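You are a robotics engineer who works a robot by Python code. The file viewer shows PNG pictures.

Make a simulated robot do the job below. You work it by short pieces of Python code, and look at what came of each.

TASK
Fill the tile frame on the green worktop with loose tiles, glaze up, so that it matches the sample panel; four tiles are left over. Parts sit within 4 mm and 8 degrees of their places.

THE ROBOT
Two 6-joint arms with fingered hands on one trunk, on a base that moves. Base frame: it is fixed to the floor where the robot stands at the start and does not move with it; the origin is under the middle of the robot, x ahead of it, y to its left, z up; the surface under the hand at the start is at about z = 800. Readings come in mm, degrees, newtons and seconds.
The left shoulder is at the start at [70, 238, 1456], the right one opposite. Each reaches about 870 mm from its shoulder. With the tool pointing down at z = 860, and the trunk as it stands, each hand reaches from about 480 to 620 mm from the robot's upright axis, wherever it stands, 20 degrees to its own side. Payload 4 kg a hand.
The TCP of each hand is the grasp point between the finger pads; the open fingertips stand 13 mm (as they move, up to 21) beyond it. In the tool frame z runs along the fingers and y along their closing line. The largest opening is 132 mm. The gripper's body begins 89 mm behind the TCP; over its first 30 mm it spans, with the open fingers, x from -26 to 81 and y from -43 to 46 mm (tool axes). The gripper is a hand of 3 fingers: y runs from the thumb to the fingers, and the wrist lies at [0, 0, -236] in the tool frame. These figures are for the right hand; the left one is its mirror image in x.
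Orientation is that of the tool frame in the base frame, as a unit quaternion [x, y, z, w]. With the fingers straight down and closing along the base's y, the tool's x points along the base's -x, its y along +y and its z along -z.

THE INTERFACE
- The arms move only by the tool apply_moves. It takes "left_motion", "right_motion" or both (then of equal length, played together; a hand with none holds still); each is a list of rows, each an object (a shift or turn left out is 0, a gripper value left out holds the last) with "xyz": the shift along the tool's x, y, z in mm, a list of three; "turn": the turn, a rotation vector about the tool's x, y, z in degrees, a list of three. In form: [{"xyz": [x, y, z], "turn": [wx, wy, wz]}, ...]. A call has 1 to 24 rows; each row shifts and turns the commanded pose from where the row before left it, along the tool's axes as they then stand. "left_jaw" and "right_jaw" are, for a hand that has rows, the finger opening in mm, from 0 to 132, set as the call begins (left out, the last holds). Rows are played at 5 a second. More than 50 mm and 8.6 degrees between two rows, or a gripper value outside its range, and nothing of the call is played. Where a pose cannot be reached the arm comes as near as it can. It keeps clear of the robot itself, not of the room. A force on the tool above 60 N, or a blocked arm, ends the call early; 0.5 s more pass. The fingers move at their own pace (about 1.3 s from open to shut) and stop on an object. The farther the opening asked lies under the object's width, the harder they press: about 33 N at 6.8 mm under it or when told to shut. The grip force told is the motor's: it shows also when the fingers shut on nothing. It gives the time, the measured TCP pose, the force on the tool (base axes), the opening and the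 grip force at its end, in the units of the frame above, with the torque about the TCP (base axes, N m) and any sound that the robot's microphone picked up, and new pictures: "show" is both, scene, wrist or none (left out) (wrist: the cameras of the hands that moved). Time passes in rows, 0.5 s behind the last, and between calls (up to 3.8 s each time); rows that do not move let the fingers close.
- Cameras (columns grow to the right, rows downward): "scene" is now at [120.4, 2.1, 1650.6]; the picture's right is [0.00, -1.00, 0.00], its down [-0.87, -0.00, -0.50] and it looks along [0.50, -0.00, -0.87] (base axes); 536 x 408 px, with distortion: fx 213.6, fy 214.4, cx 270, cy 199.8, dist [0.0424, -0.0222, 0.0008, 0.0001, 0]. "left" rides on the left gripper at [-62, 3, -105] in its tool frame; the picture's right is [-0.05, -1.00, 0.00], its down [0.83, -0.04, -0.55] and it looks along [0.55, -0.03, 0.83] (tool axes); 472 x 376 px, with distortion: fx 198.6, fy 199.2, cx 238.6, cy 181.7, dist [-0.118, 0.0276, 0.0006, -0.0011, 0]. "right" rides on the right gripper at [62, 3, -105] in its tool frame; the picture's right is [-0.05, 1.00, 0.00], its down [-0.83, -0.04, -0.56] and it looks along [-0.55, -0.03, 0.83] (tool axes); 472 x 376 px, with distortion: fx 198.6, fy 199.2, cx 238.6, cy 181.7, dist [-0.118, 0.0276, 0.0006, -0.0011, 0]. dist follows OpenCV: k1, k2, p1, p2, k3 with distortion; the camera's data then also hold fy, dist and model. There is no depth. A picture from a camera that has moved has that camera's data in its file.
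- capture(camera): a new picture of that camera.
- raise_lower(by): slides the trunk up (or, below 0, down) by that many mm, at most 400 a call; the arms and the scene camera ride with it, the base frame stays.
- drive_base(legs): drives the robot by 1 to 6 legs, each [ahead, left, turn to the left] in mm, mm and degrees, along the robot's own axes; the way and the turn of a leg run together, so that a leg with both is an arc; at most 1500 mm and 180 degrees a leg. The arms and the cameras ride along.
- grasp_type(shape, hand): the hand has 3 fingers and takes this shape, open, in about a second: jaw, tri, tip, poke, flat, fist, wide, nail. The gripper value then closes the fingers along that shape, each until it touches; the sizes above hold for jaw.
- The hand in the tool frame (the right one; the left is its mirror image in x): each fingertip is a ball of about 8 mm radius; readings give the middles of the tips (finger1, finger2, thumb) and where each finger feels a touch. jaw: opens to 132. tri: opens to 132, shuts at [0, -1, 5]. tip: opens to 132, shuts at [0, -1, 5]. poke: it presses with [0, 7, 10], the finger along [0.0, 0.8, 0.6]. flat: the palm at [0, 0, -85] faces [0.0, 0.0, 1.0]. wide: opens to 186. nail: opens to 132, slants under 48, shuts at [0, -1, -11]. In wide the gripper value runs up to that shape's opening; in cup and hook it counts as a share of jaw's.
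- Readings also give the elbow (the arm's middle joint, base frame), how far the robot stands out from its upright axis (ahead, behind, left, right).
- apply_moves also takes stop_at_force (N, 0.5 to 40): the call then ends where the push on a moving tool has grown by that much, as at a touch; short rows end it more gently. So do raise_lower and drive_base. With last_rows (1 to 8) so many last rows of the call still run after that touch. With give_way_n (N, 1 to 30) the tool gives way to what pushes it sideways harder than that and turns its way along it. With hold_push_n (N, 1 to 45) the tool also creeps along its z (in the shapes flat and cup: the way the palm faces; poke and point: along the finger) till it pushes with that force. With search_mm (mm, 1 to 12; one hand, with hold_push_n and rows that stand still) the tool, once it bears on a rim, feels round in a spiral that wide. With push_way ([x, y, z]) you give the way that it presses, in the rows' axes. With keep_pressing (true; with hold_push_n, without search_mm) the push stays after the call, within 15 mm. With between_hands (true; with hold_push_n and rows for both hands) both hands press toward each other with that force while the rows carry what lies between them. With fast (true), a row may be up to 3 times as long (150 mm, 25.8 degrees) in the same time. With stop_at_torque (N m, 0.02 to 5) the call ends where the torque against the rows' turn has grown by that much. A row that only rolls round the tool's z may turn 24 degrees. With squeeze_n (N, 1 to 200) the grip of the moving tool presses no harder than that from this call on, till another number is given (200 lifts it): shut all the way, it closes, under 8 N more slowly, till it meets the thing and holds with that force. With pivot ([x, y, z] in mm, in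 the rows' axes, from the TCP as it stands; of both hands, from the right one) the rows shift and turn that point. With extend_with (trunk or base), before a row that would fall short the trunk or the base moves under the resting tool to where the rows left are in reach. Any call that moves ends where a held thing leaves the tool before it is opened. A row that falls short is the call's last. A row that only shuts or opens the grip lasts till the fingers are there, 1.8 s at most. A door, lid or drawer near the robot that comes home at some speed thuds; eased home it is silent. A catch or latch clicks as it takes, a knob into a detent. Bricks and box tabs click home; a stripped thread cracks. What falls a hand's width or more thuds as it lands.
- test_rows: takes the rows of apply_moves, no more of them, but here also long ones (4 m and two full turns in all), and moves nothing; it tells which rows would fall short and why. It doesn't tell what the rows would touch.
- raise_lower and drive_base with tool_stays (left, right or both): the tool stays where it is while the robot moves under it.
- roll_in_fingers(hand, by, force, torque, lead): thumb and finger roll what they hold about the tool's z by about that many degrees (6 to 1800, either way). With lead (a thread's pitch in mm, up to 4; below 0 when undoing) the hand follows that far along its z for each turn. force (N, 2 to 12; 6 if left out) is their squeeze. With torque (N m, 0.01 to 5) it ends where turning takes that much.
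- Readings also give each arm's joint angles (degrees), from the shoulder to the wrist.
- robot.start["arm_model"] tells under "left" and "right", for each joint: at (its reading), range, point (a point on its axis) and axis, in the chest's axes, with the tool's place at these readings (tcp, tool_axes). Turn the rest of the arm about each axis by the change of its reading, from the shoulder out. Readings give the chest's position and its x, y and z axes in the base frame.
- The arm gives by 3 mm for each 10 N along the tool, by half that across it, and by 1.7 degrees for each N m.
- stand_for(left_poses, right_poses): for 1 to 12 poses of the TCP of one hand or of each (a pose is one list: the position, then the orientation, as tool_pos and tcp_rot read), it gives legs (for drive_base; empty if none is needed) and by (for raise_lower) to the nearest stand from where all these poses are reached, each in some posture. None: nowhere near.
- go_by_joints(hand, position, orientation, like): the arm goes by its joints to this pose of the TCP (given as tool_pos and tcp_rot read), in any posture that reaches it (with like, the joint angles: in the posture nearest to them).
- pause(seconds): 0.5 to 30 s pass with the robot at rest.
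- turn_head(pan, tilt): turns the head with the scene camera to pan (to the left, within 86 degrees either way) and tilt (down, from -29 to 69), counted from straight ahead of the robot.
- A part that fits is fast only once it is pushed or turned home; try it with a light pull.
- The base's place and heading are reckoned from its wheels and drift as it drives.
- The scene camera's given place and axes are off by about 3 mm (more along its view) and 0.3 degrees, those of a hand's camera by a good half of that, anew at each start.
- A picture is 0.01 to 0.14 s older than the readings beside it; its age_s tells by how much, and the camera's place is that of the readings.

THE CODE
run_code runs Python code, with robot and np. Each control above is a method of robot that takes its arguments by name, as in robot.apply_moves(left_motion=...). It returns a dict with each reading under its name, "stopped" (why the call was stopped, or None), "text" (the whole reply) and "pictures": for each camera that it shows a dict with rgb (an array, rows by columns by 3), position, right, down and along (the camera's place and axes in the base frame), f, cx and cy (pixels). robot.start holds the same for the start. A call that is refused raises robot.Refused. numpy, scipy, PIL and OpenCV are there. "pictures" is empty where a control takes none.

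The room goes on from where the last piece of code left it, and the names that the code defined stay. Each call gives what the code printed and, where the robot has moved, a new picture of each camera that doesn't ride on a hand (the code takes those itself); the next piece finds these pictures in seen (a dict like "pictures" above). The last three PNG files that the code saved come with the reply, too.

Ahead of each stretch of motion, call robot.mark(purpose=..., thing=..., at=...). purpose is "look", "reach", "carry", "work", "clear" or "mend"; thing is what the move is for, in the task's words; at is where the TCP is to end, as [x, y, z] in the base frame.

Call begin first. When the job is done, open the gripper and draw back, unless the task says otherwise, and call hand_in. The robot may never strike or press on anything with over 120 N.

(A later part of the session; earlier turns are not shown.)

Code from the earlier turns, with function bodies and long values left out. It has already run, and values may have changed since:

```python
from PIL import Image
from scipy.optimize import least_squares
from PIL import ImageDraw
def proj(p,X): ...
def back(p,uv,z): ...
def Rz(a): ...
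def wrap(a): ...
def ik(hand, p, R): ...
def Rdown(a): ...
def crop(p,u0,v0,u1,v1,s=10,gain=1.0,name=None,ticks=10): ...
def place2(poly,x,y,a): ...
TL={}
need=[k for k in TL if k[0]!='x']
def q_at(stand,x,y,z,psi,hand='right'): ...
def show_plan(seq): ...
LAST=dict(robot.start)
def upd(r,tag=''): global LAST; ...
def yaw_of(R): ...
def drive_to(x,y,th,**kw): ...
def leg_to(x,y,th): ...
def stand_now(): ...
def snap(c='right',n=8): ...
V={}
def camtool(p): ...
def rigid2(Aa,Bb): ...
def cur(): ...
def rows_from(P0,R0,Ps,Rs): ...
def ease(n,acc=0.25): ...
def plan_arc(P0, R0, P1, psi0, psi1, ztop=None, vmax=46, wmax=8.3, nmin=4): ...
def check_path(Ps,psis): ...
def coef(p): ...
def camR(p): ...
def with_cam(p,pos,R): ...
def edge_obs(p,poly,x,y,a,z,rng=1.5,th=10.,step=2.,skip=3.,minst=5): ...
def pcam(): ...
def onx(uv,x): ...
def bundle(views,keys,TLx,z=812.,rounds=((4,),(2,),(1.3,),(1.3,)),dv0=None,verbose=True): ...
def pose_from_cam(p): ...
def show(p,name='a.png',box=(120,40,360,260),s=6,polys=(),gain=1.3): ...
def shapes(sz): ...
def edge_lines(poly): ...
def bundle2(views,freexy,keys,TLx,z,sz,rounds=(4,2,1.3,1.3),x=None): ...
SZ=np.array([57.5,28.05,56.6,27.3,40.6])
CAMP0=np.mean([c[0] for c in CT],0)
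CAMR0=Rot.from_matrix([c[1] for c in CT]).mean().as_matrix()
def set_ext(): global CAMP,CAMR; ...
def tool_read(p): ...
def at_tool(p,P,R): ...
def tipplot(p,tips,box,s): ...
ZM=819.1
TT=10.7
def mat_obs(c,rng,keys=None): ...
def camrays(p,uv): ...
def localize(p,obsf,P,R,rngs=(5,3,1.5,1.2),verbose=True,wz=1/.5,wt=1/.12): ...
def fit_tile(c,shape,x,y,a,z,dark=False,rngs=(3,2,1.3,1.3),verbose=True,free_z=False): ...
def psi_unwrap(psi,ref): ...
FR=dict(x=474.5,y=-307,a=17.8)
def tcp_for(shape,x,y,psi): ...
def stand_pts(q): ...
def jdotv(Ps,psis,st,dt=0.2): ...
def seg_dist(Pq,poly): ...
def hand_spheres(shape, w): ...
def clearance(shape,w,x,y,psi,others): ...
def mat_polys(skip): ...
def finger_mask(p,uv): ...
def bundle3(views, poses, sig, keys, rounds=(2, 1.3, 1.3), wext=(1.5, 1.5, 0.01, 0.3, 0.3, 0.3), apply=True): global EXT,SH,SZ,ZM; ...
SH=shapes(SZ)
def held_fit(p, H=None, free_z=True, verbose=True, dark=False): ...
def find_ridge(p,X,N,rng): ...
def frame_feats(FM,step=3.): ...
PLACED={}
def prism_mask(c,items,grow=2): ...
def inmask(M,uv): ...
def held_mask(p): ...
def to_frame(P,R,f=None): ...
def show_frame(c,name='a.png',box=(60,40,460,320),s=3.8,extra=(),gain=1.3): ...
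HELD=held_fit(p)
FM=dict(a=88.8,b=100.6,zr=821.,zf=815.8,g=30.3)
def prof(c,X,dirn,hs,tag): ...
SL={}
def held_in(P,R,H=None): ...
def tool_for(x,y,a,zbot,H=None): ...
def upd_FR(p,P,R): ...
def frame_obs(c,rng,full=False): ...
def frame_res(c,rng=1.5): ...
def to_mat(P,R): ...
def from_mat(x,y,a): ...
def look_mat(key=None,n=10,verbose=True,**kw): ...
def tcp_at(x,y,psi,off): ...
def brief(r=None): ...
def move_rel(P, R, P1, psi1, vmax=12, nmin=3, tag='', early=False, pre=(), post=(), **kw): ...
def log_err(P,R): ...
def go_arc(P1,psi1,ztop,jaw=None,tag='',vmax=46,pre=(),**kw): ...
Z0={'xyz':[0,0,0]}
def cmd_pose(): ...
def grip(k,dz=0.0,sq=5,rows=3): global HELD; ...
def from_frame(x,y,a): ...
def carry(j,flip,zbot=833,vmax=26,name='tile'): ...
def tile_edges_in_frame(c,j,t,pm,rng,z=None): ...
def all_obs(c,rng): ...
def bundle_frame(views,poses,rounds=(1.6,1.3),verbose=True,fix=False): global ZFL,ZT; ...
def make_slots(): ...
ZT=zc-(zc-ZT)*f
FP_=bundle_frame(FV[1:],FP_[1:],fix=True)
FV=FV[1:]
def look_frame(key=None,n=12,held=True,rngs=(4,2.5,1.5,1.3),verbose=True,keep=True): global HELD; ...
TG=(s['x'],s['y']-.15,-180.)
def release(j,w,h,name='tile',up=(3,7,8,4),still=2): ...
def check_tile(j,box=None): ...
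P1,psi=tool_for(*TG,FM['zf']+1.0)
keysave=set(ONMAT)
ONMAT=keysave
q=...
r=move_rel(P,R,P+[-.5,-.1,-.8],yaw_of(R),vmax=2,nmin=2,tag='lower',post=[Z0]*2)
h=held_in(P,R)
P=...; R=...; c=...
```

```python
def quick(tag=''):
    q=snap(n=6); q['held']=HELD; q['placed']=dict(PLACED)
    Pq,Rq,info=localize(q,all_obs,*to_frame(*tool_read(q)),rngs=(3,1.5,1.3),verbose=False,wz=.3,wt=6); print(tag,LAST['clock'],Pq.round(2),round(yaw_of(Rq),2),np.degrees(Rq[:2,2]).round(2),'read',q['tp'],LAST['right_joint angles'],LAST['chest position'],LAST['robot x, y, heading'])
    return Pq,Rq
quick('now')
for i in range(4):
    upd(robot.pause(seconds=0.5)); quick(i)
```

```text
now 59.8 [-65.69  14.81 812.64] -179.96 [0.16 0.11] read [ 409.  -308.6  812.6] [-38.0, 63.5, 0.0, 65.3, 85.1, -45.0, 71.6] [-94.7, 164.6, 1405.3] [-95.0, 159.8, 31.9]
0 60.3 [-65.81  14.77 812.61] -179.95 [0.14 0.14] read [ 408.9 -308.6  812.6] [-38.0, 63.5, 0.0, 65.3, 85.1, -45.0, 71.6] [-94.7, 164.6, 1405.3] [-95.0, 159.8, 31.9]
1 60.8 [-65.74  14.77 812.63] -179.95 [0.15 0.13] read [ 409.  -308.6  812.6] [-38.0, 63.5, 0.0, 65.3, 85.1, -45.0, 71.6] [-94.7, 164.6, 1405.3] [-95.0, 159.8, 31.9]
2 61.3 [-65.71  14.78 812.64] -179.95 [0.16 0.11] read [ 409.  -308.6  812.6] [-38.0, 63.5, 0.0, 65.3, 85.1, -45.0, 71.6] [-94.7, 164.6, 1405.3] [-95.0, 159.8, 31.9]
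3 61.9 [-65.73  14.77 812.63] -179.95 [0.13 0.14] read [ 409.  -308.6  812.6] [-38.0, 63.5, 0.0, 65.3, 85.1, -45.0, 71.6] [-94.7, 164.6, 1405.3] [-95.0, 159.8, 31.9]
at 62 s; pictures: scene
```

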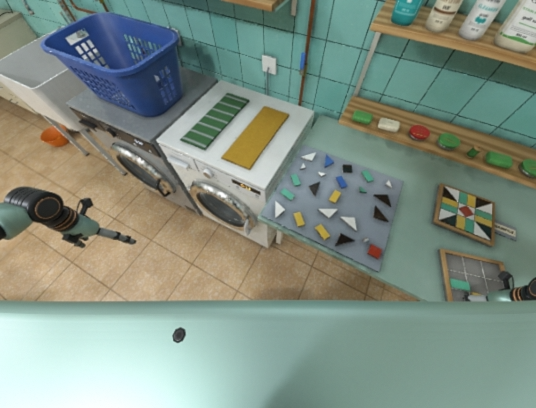

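```python
def qof(P,R):
    Rf=Rz(np.radians(FR['a'])); Pw=Rf@P+[FR['x'],FR['y'],0]; Rw=Rf@R; bx,by,th,dz=stand_now(); Rb=Rz(np.radians(th))
    return [q for q,e in ik('right',Rb.T@(Pw-[bx,by,1405]),Rb.T@Rw) if q[1]<90 and q[5]<0][0][[0,1,3,4,5,6]]
def locq(k_):
    q=V[k_]; return localize(q,all_obs,*to_frame(*tool_read(q)),rngs=(4,2.5,1.5,1.3),verbose=False,wz=.3,wt=6)[:2]
PQ={k_:locq(k_) for k_ in ('f2','f3','f4','f5','f6','f7','f8','f9')}
cm={('f2','f3'):(7.32,4.29,-12.8,.9),('f3','f4'):(-.94,0,-4.18,.18),('f4','f5'):(0,0,22,0),('f6','f7'):(-.76,-.41,-12.8,.13),('f7','f8'):(-.06,-.46,-2.72,.08),('f8','f9'):(-.5,-.1,-.8,0)}
np.set_printoptions(suppress=True,linewidth=200)
for (a,b),d in cm.items():
    Pa,Ra=PQ[a]; Pb,Rb_=PQ[b]; qa=qof(Pa,Ra); qc=qof(Pa+d[:3],Rz(np.radians(d[3]))@Ra); qb=qof(Pb,Rb_)
    print(a,b,'cmd',(qc-qa).round(2),'err',(qb-qc).round(2),(Pb-Pa-d[:3]).round(2))
```

```text
f2 f3 cmd [ 5.42 -4.33 -3.14 -4.52 -2.8  -2.71] err [ 0.48 -0.14 -0.3  -0.03 -0.45  0.1 ] [1.11 0.21 0.25]
f3 f4 cmd [ 0.72 -0.87 -0.81 -0.68 -0.09 -0.79] err [-0.15  0.05  0.13  0.02  0.02 -0.19] [-0.64  0.21  0.02]
f4 f5 cmd [-5.67  5.68  4.91  4.82  2.05  3.63] err [-0.97  0.58  0.63  0.5   1.05  0.52] [-0.08  0.4   0.92]
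f6 f7 cmd [ 4.67 -3.99 -2.97 -4.07 -2.39 -1.85] err [ 0.28 -0.36 -0.1  -0.41  0.01  0.01] [-0.09  0.77 -1.57]
f7 f8 cmd [ 0.98 -0.78 -0.78 -0.7  -0.45 -0.62] err [-0.07  0.19  0.12  0.14 -0.1   0.22] [0.72 0.18 1.03]
f8 f9 cmd [ 0.13 -0.18 -0.15 -0.12 -0.02 -0.13] err [-0.04 -0.11  0.2  -0.32  0.13  0.3 ] [-0.09  1.02 -0.72]
at 62 s; pictures: none, as the robot has not moved
```

```python
r=move_rel(P,R,P+[-.1,-1.1,0.1],yaw_of(R),vmax=2,nmin=1,tag='trim')
p,P,R,c=look_frame('f10'); log_err(P,R); h=held_in(P,R); print(np.round(h,2),np.round(TG,2))
if abs(h[0]-TG[0])<.6 and -1<h[1]-TG[1]<.8 and not r['stopped']: p,P,R,c=release('Y@2',36,h,'yellow strip tile')
```

```text
t=62.2 pos=[408.7, -308.3, 812.9] yaw=-161.9 F=[-0.3, -0.4, -0.2] w=24.6 gf=5.2 touch=[[11.6, 12.9, -11.3], [-12.3, 12.6, -11.3], [-0.5, -14.9, -11.9]] q=[-38, 64, 0, 65, 85, -45, 71] 
held [  4.96  -1.   -13.95   0.07] [(22, -0.1), (24, 0.09), (36, -0.1), (24, 0.1)]
loc {'n': 237, 'mad': 0.1923222833221869, 'inl': 0.7552742616033755, 'd': array([ 0.32, -1.17, -0.27, -0.02, -0.03,  0.06])}
tool [-65.68  13.46 812.88] -179.95 [0.13 0.13] tile [ -60.75   14.43 -179.88  826.84]
  move [-0.1 -1.1  0.1] error [ 0.12 -0.24  0.15] 0.01
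[ -60.75   14.43 -179.88  826.84] [ -60.93   14.38 -180.  ]
t=64.7 pos=[408.8, -308.6, 833.7] yaw=-161.9 F=[0.2, -0.1, 0.1] w=33.6 gf=0.0 touch=None q=[-46, 70, 0, 70, 92, -41, 74] 
tool [-64.95  13.77 833.22] -179.93 [0.14 0.09] tile 
tile [ -61.74   14.43 -179.55  822.44] [(53, -0.01), (24, -0.01), (23, -0.02), (24, 0.01)] mad 0.1
tile [ -61.44   14.47 -179.52  823.19] [(53, -0.08), (24, -0.16), (19, -0.22), (24, -0.29)] mad 0.1
off slot [-0.5  -0.06  0.48] free z -0.76
at 65 s; pictures: scene, a.png
```

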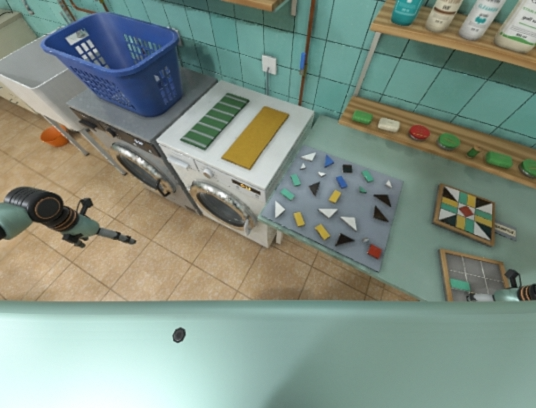

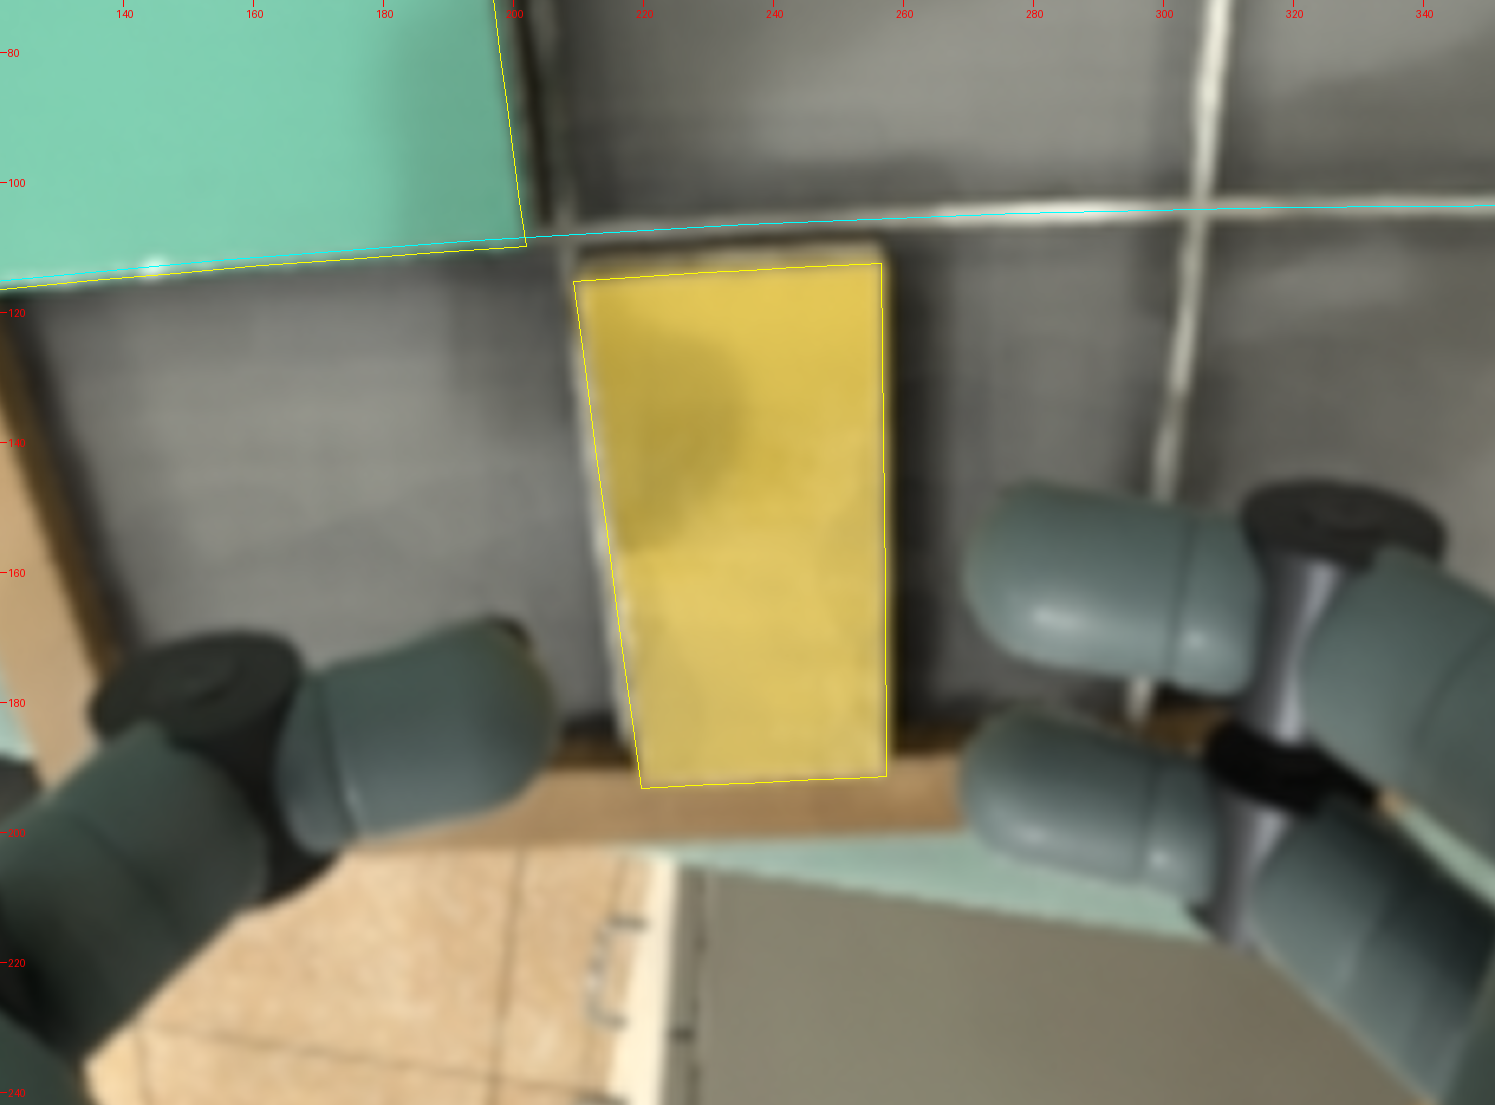

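```python
def go_arc(P1,psi1,ztop,jaw=None,tag='',vmax=46,wmax=8.3,pre=(),**kw):
    P0,R0=cmd_pose(); a0=yaw_of(R0); Pa=P0+R0@np.sum([r['xyz'] for r in pre],0) if pre else P0
    q1=q_at(stand_now(),*P1,psi1); assert q1 is not None,'out of reach'
    best=None
    for d in (wrap(psi1-a0),wrap(psi1-a0)+360,wrap(psi1-a0)-360):
        Ps,Rs,psis=plan_arc(Pa,R0,np.array(P1,float),a0,a0+d,ztop,vmax=vmax,wmax=wmax); c=check_path(np.vstack([Pa,Ps]),np.r_[a0,psis])
        if c is not None and c[1]<60 and (best is None or len(Ps)<len(best[0])): best=(Ps,Rs,c,d)
    assert best is not None,'no path'
    Ps,Rs,c,d=best; print('rows',len(Ps)+len(pre),'turn',round(d),'margins',c[0]); assert c[0].min()>0.5
    rows=list(pre)+rows_from(Pa,R0,Ps,Rs); n=len(rows); parts=[rows] if n<=24 else [rows[:n//2],rows[n//2:]]
    if max(np.linalg.norm(r_.get('turn',0)) for r_ in rows)>8.55: kw['fast']=True
    for i,rw in enumerate(parts):
        tx=robot.test_rows(right_motion=rw)['text']; assert 'every row is in reach' in tx,tx
        a=dict(right_motion=rw,**kw)
        if jaw is not None and i==0: a['right_jaw']=float(jaw)
        r=upd(robot.apply_moves(**a),tag); brief()
        if r['stopped']: break
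    return r
# refit the standing triangle from the closer view
ch=at_tool(V['h9'],*localize(V['h9'],mat_obs,*to_mat(*tool_read(V['h9'])),verbose=False)[:2]); ZMAT=ZM-TT; L=SZ[3]; SG=1
obs2=np.array([(176.5,154.5),(108,148),(186,141),(116,129.5)])
s=least_squares(lambda q:(proj(ch,stand_pts(q)[0][1:])-obs2).ravel(),[417,70.6,-30]); print(s.x.round(1),s.fun.round(1)); pts,e_,n_=stand_pts(s.x)
psi=s.x[2]+135; Hh=21.5
ball=pts[0]+3.2*e_-(7.9+6)*n_+[0,0,Hh]; F2=np.array([-12,25.5,-11.])
PT0=ball-Rdown(psi)@F2; print(PT0,psi,q_at(stand_now(),*PT0,psi).round())
x_,y_,a_=from_mat(PT0[0],PT0[1],psi)
robot.mark(purpose='mend',thing='small white triangle tile that stands on edge',at=[float(x_),float(y_),float(PT0[2])])
r=go_arc([x_,y_,843],a_,848,tag='hover',wmax=15)
p,P,R,c=look_mat('h10')
I=show(c,name=None,box=(120,40,400,260),s=5.5); d=ImageDraw.Draw(I)
for u in (proj(c,pts)-[120,40])*5.5: d.ellipse([u[0]-3,u[1]-3,u[0]+3,u[1]+3],fill='red')
I.save('a.png')
```

```text
[417.5  70.7 -30.6] [-0.1 -0.1  0.3  0.2 -0.6 -0.2  0.3 -0.1]
[440.83290196  51.8334111  818.68303856] 104.38340647131287 [  -2.   22.    0.   87.   22.  -85. -164.]
rows 20 turn 266 margins [17. 47. 99. 49. 72. 26. 10.]
t=69.8 pos=[442.0, 52.1, 843.2] yaw=104.7 F=[0.0, 0.0, -0.9] w=33.6 gf=0.1 touch=None q=[-4, 25, 0, 93, 25, -89, -162] 
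loc {'n': 381, 'mad': 0.09796692592922766, 'inl': 0.968503937007874, 'd': array([ 0.87, -0.64, -0.26, -0.01, -0.1 ,  0.02])}
tool [441.94  51.77 843.21] 104.45 [-0.01 -0.25]
at 70 s; pictures: scene, a.png
```

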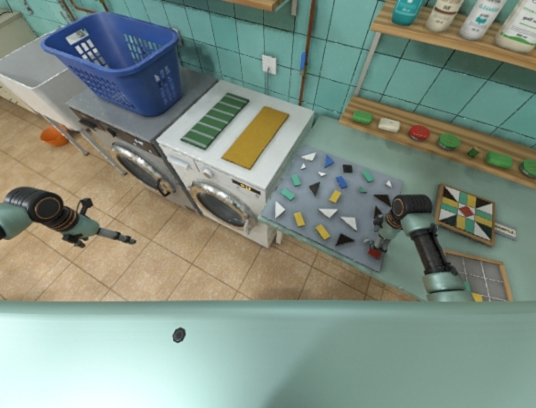

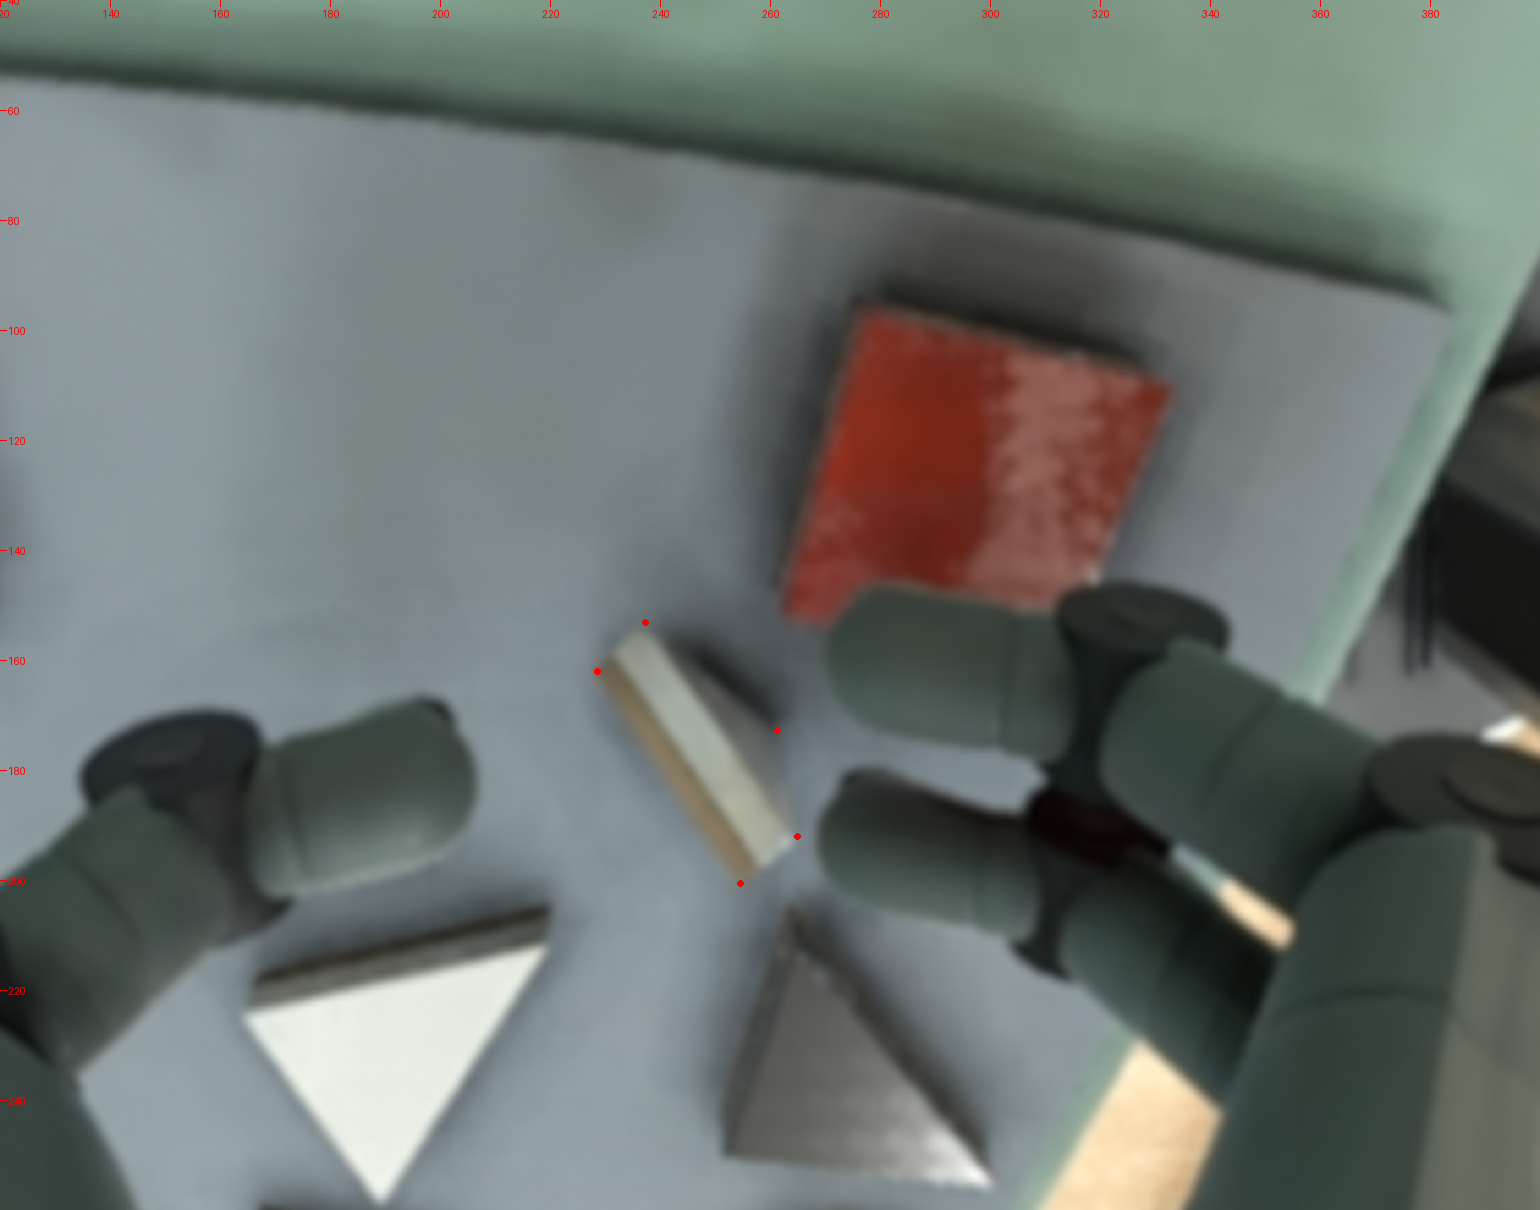

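```python
def path_rel(P,R,pts_,tag='',**kw):
    Pc,Rc=cmd_pose(); Pr,Rr=tool_read(snap(n=1)); Ro=Rz(np.radians(wrap(yaw_of(Rr)-yaw_of(R))))
    Ps=[Pc+Ro@(np.array(q,float)-P) for q in pts_]
    r=upd(robot.apply_moves(right_motion=rows_from(Pc,Rc,Ps,[Rc]*len(Ps)),**kw),tag); brief(); return r
up=np.array([0,0,1.])
way=[PT0+up*z for z in (21,14,7,2)]+[PT0+n_*2+up*.3,PT0+n_*5.5]+[PT0+n_*(5.5+d)+up*d*.27 for d in (2.5,5,7.5,10,12.5,15,17)]
r=path_rel(P,R,way,'tip')
p,P,R,c=look_mat('h11'); show(c,box=(120,60,400,280),s=5.5)
```

```text
t=72.7 pos=[452.5, 70.5, 823.2] yaw=104.7 F=[0.7, 0.4, 0.2] w=33.6 gf=0.0 touch=None q=[0, 21, 0, 86, 21, -87, -164] 
loc {'n': 398, 'mad': 0.09535227102035143, 'inl': 0.964824120603015, 'd': array([ 0.14,  0.85,  0.34, -0.02, -0.11,  0.05])}
tool [452.28  71.3  823.57] 104.45 [ 0.   -0.21]
at 73 s; pictures: scene, a.png
```

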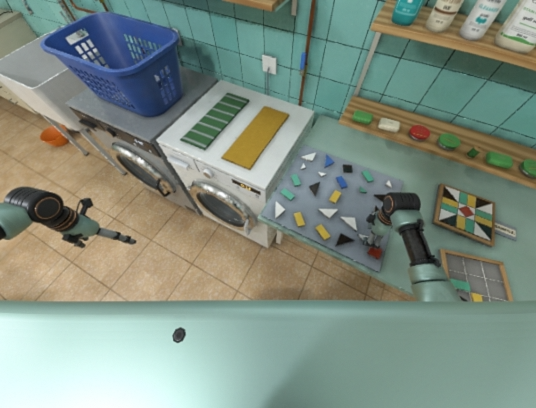

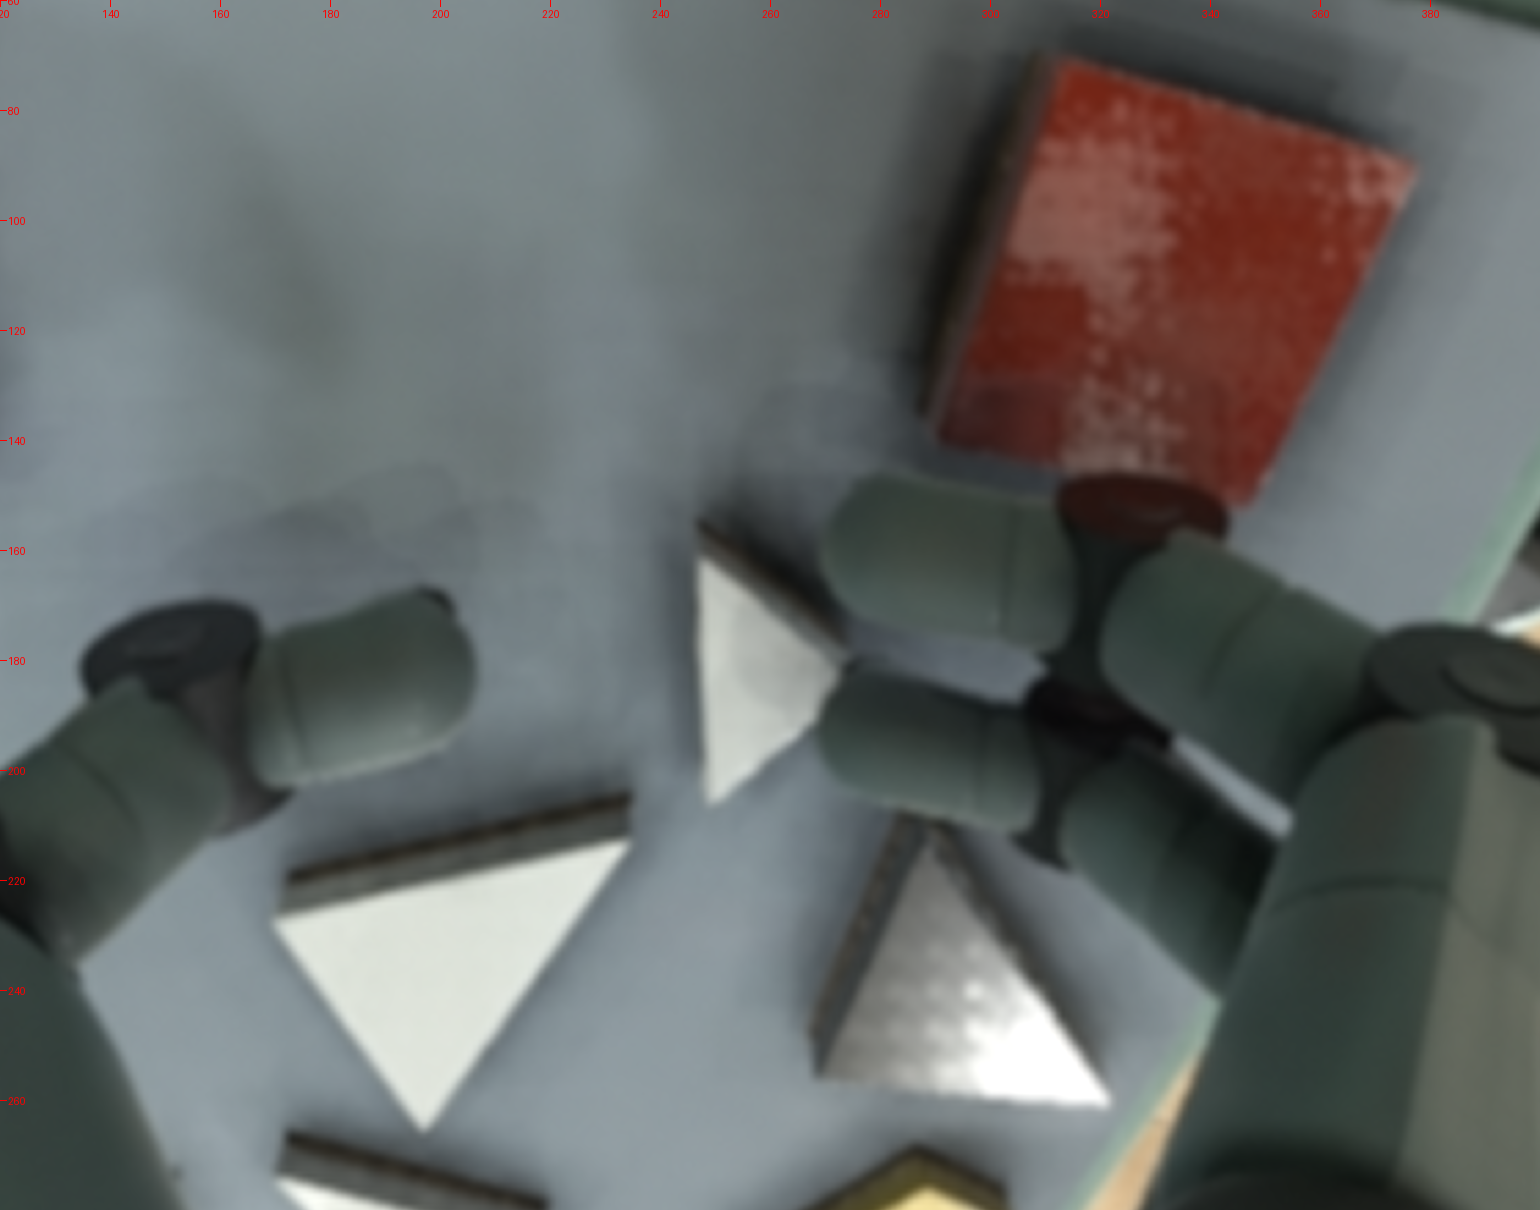

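```python
g=back(c,[(246.5,160.5),(248.5,207)],ZM)[:,:2]; d=g[1]-g[0]; a0=np.degrees(np.arctan2(d[1],d[0])); cen=(g-place2(SH['t'][[1,2]],0,0,a0)).mean(0); print(cen,a0,np.linalg.norm(d))
par,per=fit_tile(c,'t',*cen,a0,ZM,rngs=(2,1.3,1.3)); TL['s4'].update(x=par[0],y=par[1],a=par[2])
def hand_spheres(shape,w):
    out=[]
    for x,sg,r,h,up_ in ((12,1,8,7.9,11),(-12,1,8,7.9,11),(0,-1,9,9.05,8)):
        y0=w/2+(7.7 if sg>0 else 8.5)
        for s in np.linspace(0,1,5): out.append((x,sg*(y0+19.5*s),h+up_*s,r))
        for dx in (-3,3): out.append((x+dx,sg*(y0+19.5),h+up_,9))
    return np.array(out)
GOFF={'t':(0.,0.9),'T':(0.,-2.5),'R':(0,-0.5),'Q':(0,-0.5)}; WOPEN={'t':19,'T':40,'R':36,'Q':47}
for k in ['s4']+[k for k in need if k in ONMAT]:
    t=TL[k]; print(k,[(f,clearance('nail',WOPEN[t['s']],*tcp_for(t['s'],t['x'],t['y'],t['a']+f),t['a']+f,mat_polys(k))) for f in {'R':(0,180),'Q':(0,90,180,270)}.get(t['s'],(0,))],end='; ')
t=TL['s4']; print(q_at(stand_now(),t['x'],t['y'],805,t['a']).round(1))
```

```text
[436.097445    83.33142224] 105.07525820184009 38.936157014449584
tile [435.72  83.48 104.83 818.88] [(20, 0.05), (34, 0.04), (15, 0.09)] mad 0.1
s4 [(0, (5.2, 'RD'))]; W1 [(0, (18.2, 's2'))]; W2 [(0, (7.4, 'Y2'))]; W3 [(0, (12.5, 'B4'))]; W4 [(0, (4.9, 'Y3'))]; B1 [(0, (2.6, 'B2'))]; B2 [(0, (14.6, 'B1'))]; B3 [(0, (7.8, 'G3'))]; B4 [(0, (21.3, 'W3'))]; s1 [(0, (16.3, 'G1'))]; s2 [(0, (28.0, 'W1'))]; s3 [(0, (-2.4, 'xB'))]; G1 [(0, (14.3, 'xQ')), (180, (24.5, 'xQ'))]; G3 [(0, (14.4, 'G4')), (180, (23.3, 'G4'))]; G4 [(0, (1.8, 'G3')), (180, (4.0, 'G3'))]; Y2 [(0, (22.1, 'B3')), (180, (24.7, 'B3'))]; Y3 [(0, (24.5, 'W4')), (180, (27.1, 'Y4'))]; Y4 [(0, (24.3, 'W2')), (180, (14.5, 'W2'))]; RD [(0, (16.6, 'B4')), (90, (60.8, 'B4')), (180, (15.8, 'B4')), (270, (62.7, 'W3'))];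 [   0.4   16.3    0.    84.    16.4  -84.7 -164.6]
at 73 s; pictures: none, as the robot has not moved
```

```python
ONMAT.add('s4')
def descend_grip(k,P,R,c,flip=0,off=None,zt=804.5,sq=5):
    t=TL[k]; par,per=fit_tile(c,t['s'],t['x'],t['y'],t['a'],ZM,dark=k[0]=='B'); t.update(x=par[0],y=par[1],a=par[2]); psi=par[2]+flip
    Pc,_=cmd_pose(); dz=np.clip(P[2]-Pc[2],-1.5,1.5)*0.6    # trust the commanded height partly
    r=move_rel(P,R,np.r_[tcp_at(par[0],par[1],psi,off or GOFF[t['s']]),zt+dz],psi,vmax=9,tag='down',early=True)
    p,P,R,c=look_mat(k+'d',n=6,verbose=False); log_err(P,R)
    par,per=fit_tile(c,t['s'],t['x'],t['y'],t['a'],ZM,dark=k[0]=='B',verbose=False); v=R.T@(np.r_[par[:2],ZM]-P); print('tile in tool',v.round(2))
    return grip(k,float(np.clip(P[2]-804.6,0,2.0)),sq=sq)
r=move_rel(P,R,np.r_[tcp_for('t',t['x'],t['y'],t['a']),821],t['a'],vmax=10,tag='over',right_jaw=19)
p,P,R,c=look_mat('h12')
p,P,R,c,par=descend_grip('s4',P,R,c)
show(c,box=(170,120,310,230),s=10,polys=[(place2(SH['t'],*par[:3]),ZM,'cyan')])
```

```text
t=74.0 pos=[438.3, 83.7, 821.2] yaw=105.2 F=[0.1, -0.2, -0.4] w=20.2 gf=0.1 touch=None q=[-1, 18, 0, 88, 18, -87, -164] 
loc {'n': 413, 'mad': 0.09642754980345289, 'inl': 0.9588377723970944, 'd': array([ 0.1 , -0.82, -0.53, -0.09, -0.1 , -0.06])}
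tool [437.92  83.35 820.31] 104.92 [ 0.02 -0.28]
tile [435.7   83.4  104.95 818.88] [(15, -0.02), (34, -0.0), (20, 0.01)] mad 0.09
t=74.9 pos=[435.1, 84.1, 804.9] yaw=105.2 F=[-0.4, 0.0, 1.2] w=19.2 gf=0.1 touch=[None, [-11.8, 15.9, -3.6], [-0.2, -18.0, -2.8]] q=[0, 17, 0, 85, 17, -85, -165] 
tool [436.12  84.21 804.98] 104.86 [-0.1  -0.15]
  move [ -1.35   0.29 -16.06] error [-0.45  0.57  0.73] -0.09
tile in tool [  0.58   0.66 -13.9 ]
t=76.0 pos=[434.2, 84.4, 805.2] yaw=105.2 F=[-0.6, -1.2, 1.3] w=9.0 gf=3.7 touch=[[6.7, 6.7, -6.5], [-8.2, 6.3, -6.1], [0.0, -7.0, -12.3]] q=[-1, 17, 0, 85, 17, -85, -165] 
tool [435.15  84.49 804.37] 104.84 [-0.04 -0.1 ]
tile [435.15  83.98 105.03 818.88] [(12, -0.09), (20, -0.1), (10, -0.21)] mad 0.11
HELD {'k': 's4', 's': 't', 'x': 0.51, 'y': 0.14, 'z': -14.51, 'a': 0.19}
at 76 s; pictures: scene, a.png
```

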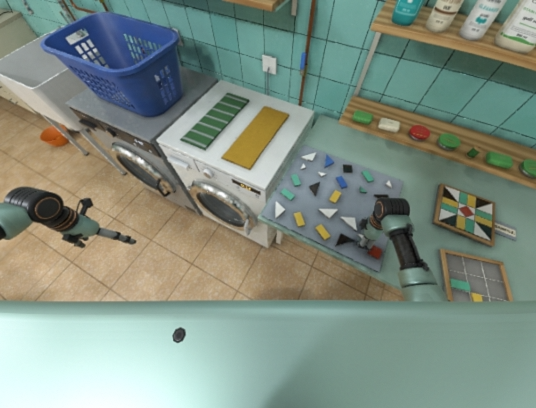

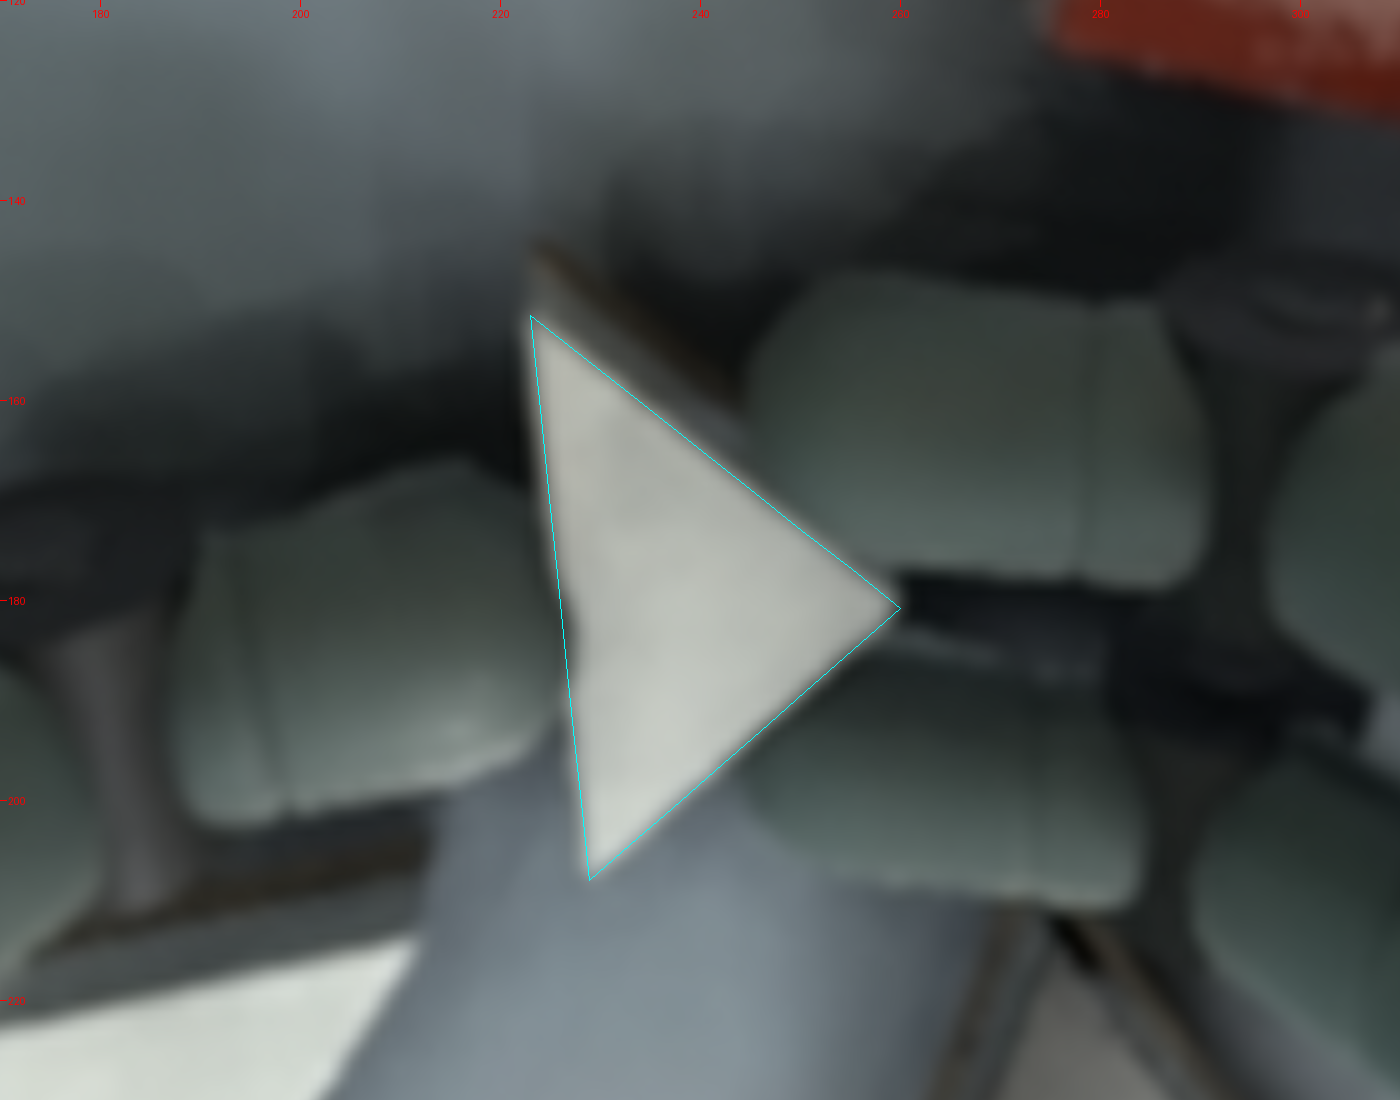

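```python
r=carry('s@1',0,zbot=831,vmax=22,name='small white triangle tile')
if not r['stopped']:
    p,P,R,c=look_frame('f11'); frame_res(c); h=held_in(P,R); print(SL['s@1'])
    show_frame(c,extra=[(place2(SH['t'],*h[:3]),h[3],'yellow')])
else:
    p=snap(); crop(p,0,0,472,376,s=3,name='a.png')
```

```text
rows 22 turn -42 margins [38. 40. 99. 53. 86. 27.  8.]
t=81.1 pos=[450.3, -288.7, 826.8] yaw=63.2 F=[-0.1, -0.3, 0.3] w=6.9 gf=4.1 touch=[[7.4, 7.0, -6.9], [-6.4, 5.7, -7.4], [-0.4, -7.0, -10.9]] q=[-28, 62, 0, 62, 79, -53, -152] 
held [ -0.19   0.38 -12.67   1.23] [(11, -0.01), (20, 0.01), (9, -0.0)]
loc {'n': 439, 'mad': 0.10216253504677883, 'inl': 0.8223234624145785, 'd': array([-0.61, -1.58,  0.03, -0.02,  0.  , -0.21])}
tool [-20.49  18.48 826.87] 44.85 [-0.25 -0.09] tile [-20.57  18.9   46.09 839.54]
O(1, 0):44/0.13 O(-1, 0):38/0.10 O(0, 1):38/-0.42 O(0, -1):42/-0.00 W(-1, 0):38/0.00 W(0, 1):42/0.39 W(0, -1):29/-0.00 r(1, 0):39/0.10 r(-1, 0):25/0.00 r(0, 1):23/-0.09 r(0, -1):44/0.07
{'s': 't', 'x': np.float64(-19.591189890610757), 'y': np.float64(19.591189890610757), 'a': 45}
at 81 s; pictures: scene, a.png
```

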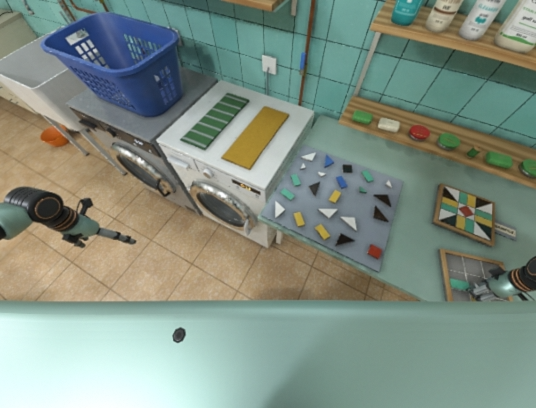

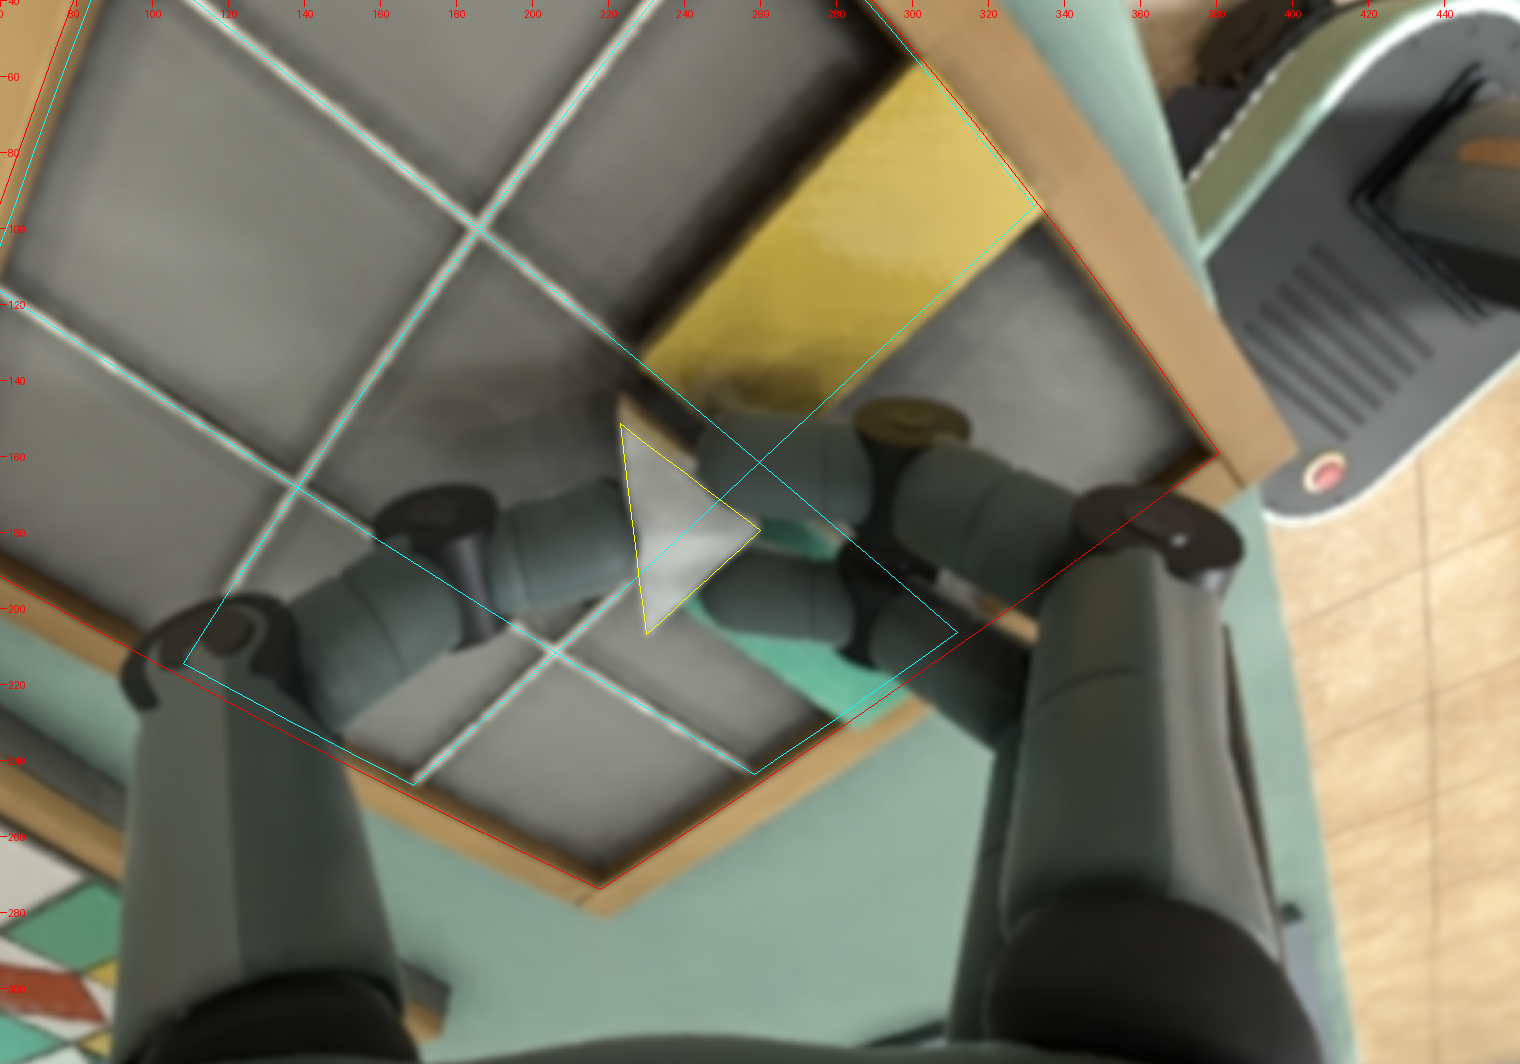

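```python
def side_by_side(ps_,box=(200,135,280,220),s=9.5,name='a.png',gains=None):
    Image.fromarray(np.hstack([np.array(crop(q,*box,s=s,gain=(gains or [1.5]*9)[i])) for i,q in enumerate(ps_)])).save(name)
pn=snap(n=32); pn['held']=HELD
side_by_side([V['s4g'],pn],gains=[1.35,1.5])
for z in (-14.5,-14,-13.5,-13,-12.5):
    held_fit(pn,dict(HELD,z=z,x=-0.19-(z+12.67)*.66),free_z=False)
print(LAST['right_fingertips'])
```

```text
held [  1.06   0.49 -14.5    1.33] [(11, -0.27), (20, -0.1), (9, -0.3)]
held [  0.72   0.45 -14.     1.29] [(11, -0.18), (20, -0.11), (9, -0.2)]
held [  0.37   0.43 -13.5    1.22] [(11, -0.09), (20, -0.1), (9, -0.1)]
held [  0.04   0.4  -13.     1.23] [(11, 0.01), (20, 0.0), (9, -0.01)]
held [ -0.31   0.38 -12.5    1.2 ] [(11, 0.09), (20, 0.0), (9, 0.0)]
[[11.6, 12.3, -11.1], [-11.6, 11.3, -10.9], [-0.3, -14.1, -11.9]]
at 81 s; pictures: a.png
```

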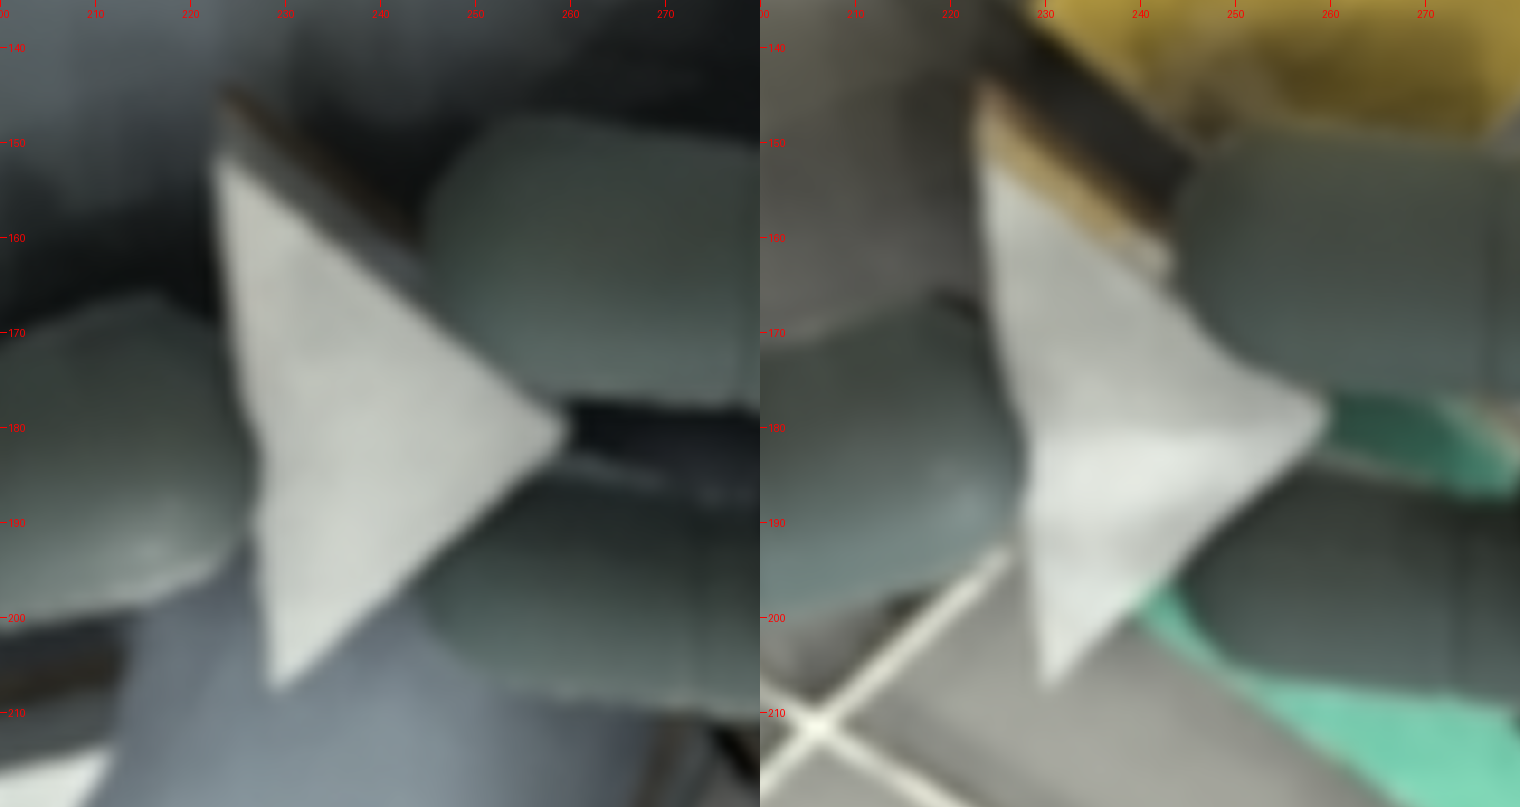

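```python
def held_update(p):
    global HELD
    if HELD['s']=='t' or HELD['k'][0]=='B':
        # x is fixed by the wedge grip; the height follows from the picture
        H=held_fit(p,dict(HELD,z=HELD['z']),free_z=False,verbose=False,dark=HELD['k'][0]=='B'); x0=HELD.setdefault('x0',HELD['x'])
        dz=(H['x']-x0)/0.67*0.8; H2=held_fit(p,dict(H,z=H['z']+dz,x=H['x']-.67*dz),free_z=False,dark=HELD['k'][0]=='B'); H2['x0']=x0; HELD=H2
    else: HELD=held_fit(p)
def look_frame(key=None,n=12,held=True,rngs=(4,2.5,1.5,1.3),verbose=False,keep=True):
    p=snap(n=n); p['placed']={k:dict(v) for k,v in PLACED.items()}
    if held: held_update(p); p['held']=HELD
    P,R=to_frame(*tool_read(p)); P,R,info=localize(p,all_obs,P,R,rngs=rngs,verbose=False); upd_FR(p,P,R)
    print('tool',P.round(2),round(yaw_of(R),2),np.degrees(R[:2,2]).round(2),'tile',np.round(held_in(P,R),2) if held else '',f"n={info['n']} inl={info['inl']:.2f} d={info['d'][:3]}")
    if key: V[key]=p
    if keep: FV.append(p); FP_.append((P,R))
    return p,P,R,at_tool(p,P,R)
HELD.update(x=0.35,x0=0.35,z=-13.55,y=0.43,a=1.2)
def aim(P,R,TG,ztool,gain=1.0,tag='align',**kw):
    h=held_in(P,R); P1,psi=tool_for(*TG,0); P1[2]=ztool; P1[:2]=P[:2]+gain*(P1-P)[:2]; psi=yaw_of(R)+gain*wrap(psi-yaw_of(R))
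    r=move_rel(P,R,P1,psi,tag=tag,**kw)
    p,P,R,c=look_frame(); log_err(P,R); h=held_in(P,R); print('  off target',np.round([h[0]-TG[0],h[1]-TG[1],wrap(h[2]-TG[2])],2))
    return p,P,R,c,h
TG=(-19.45,19.45,45.6)
p,P,R,c,h=aim(P,R,TG,821.4,vmax=3,nmin=3,early=True)
```

```text
t=82.7 pos=[451.8, -285.7, 822.5] yaw=62.7 F=[0.5, 0.8, 0.7] w=6.9 gf=3.5 touch=[[7.4, 6.8, -7.4], [-7.0, 6.0, -8.9], [-0.1, -6.4, -10.5]] q=[-26, 61, 0, 61, 77, -54, -152] 
held [  0.35   0.43 -13.57   1.22] [(11, -0.11), (20, -0.1), (9, -0.09)]
tool [-17.9   20.64 821.99] 44.37 [-0.32 -0.12] tile [-18.37  20.74  45.59 835.56] n=439 inl=0.82 d=[-0.55 -0.15 -0.46]
  move [ 1.59  0.91 -5.47] error [1.   1.26 0.59] -0.03
  off target [ 1.08  1.29 -0.01]
at 83 s; pictures: scene
```

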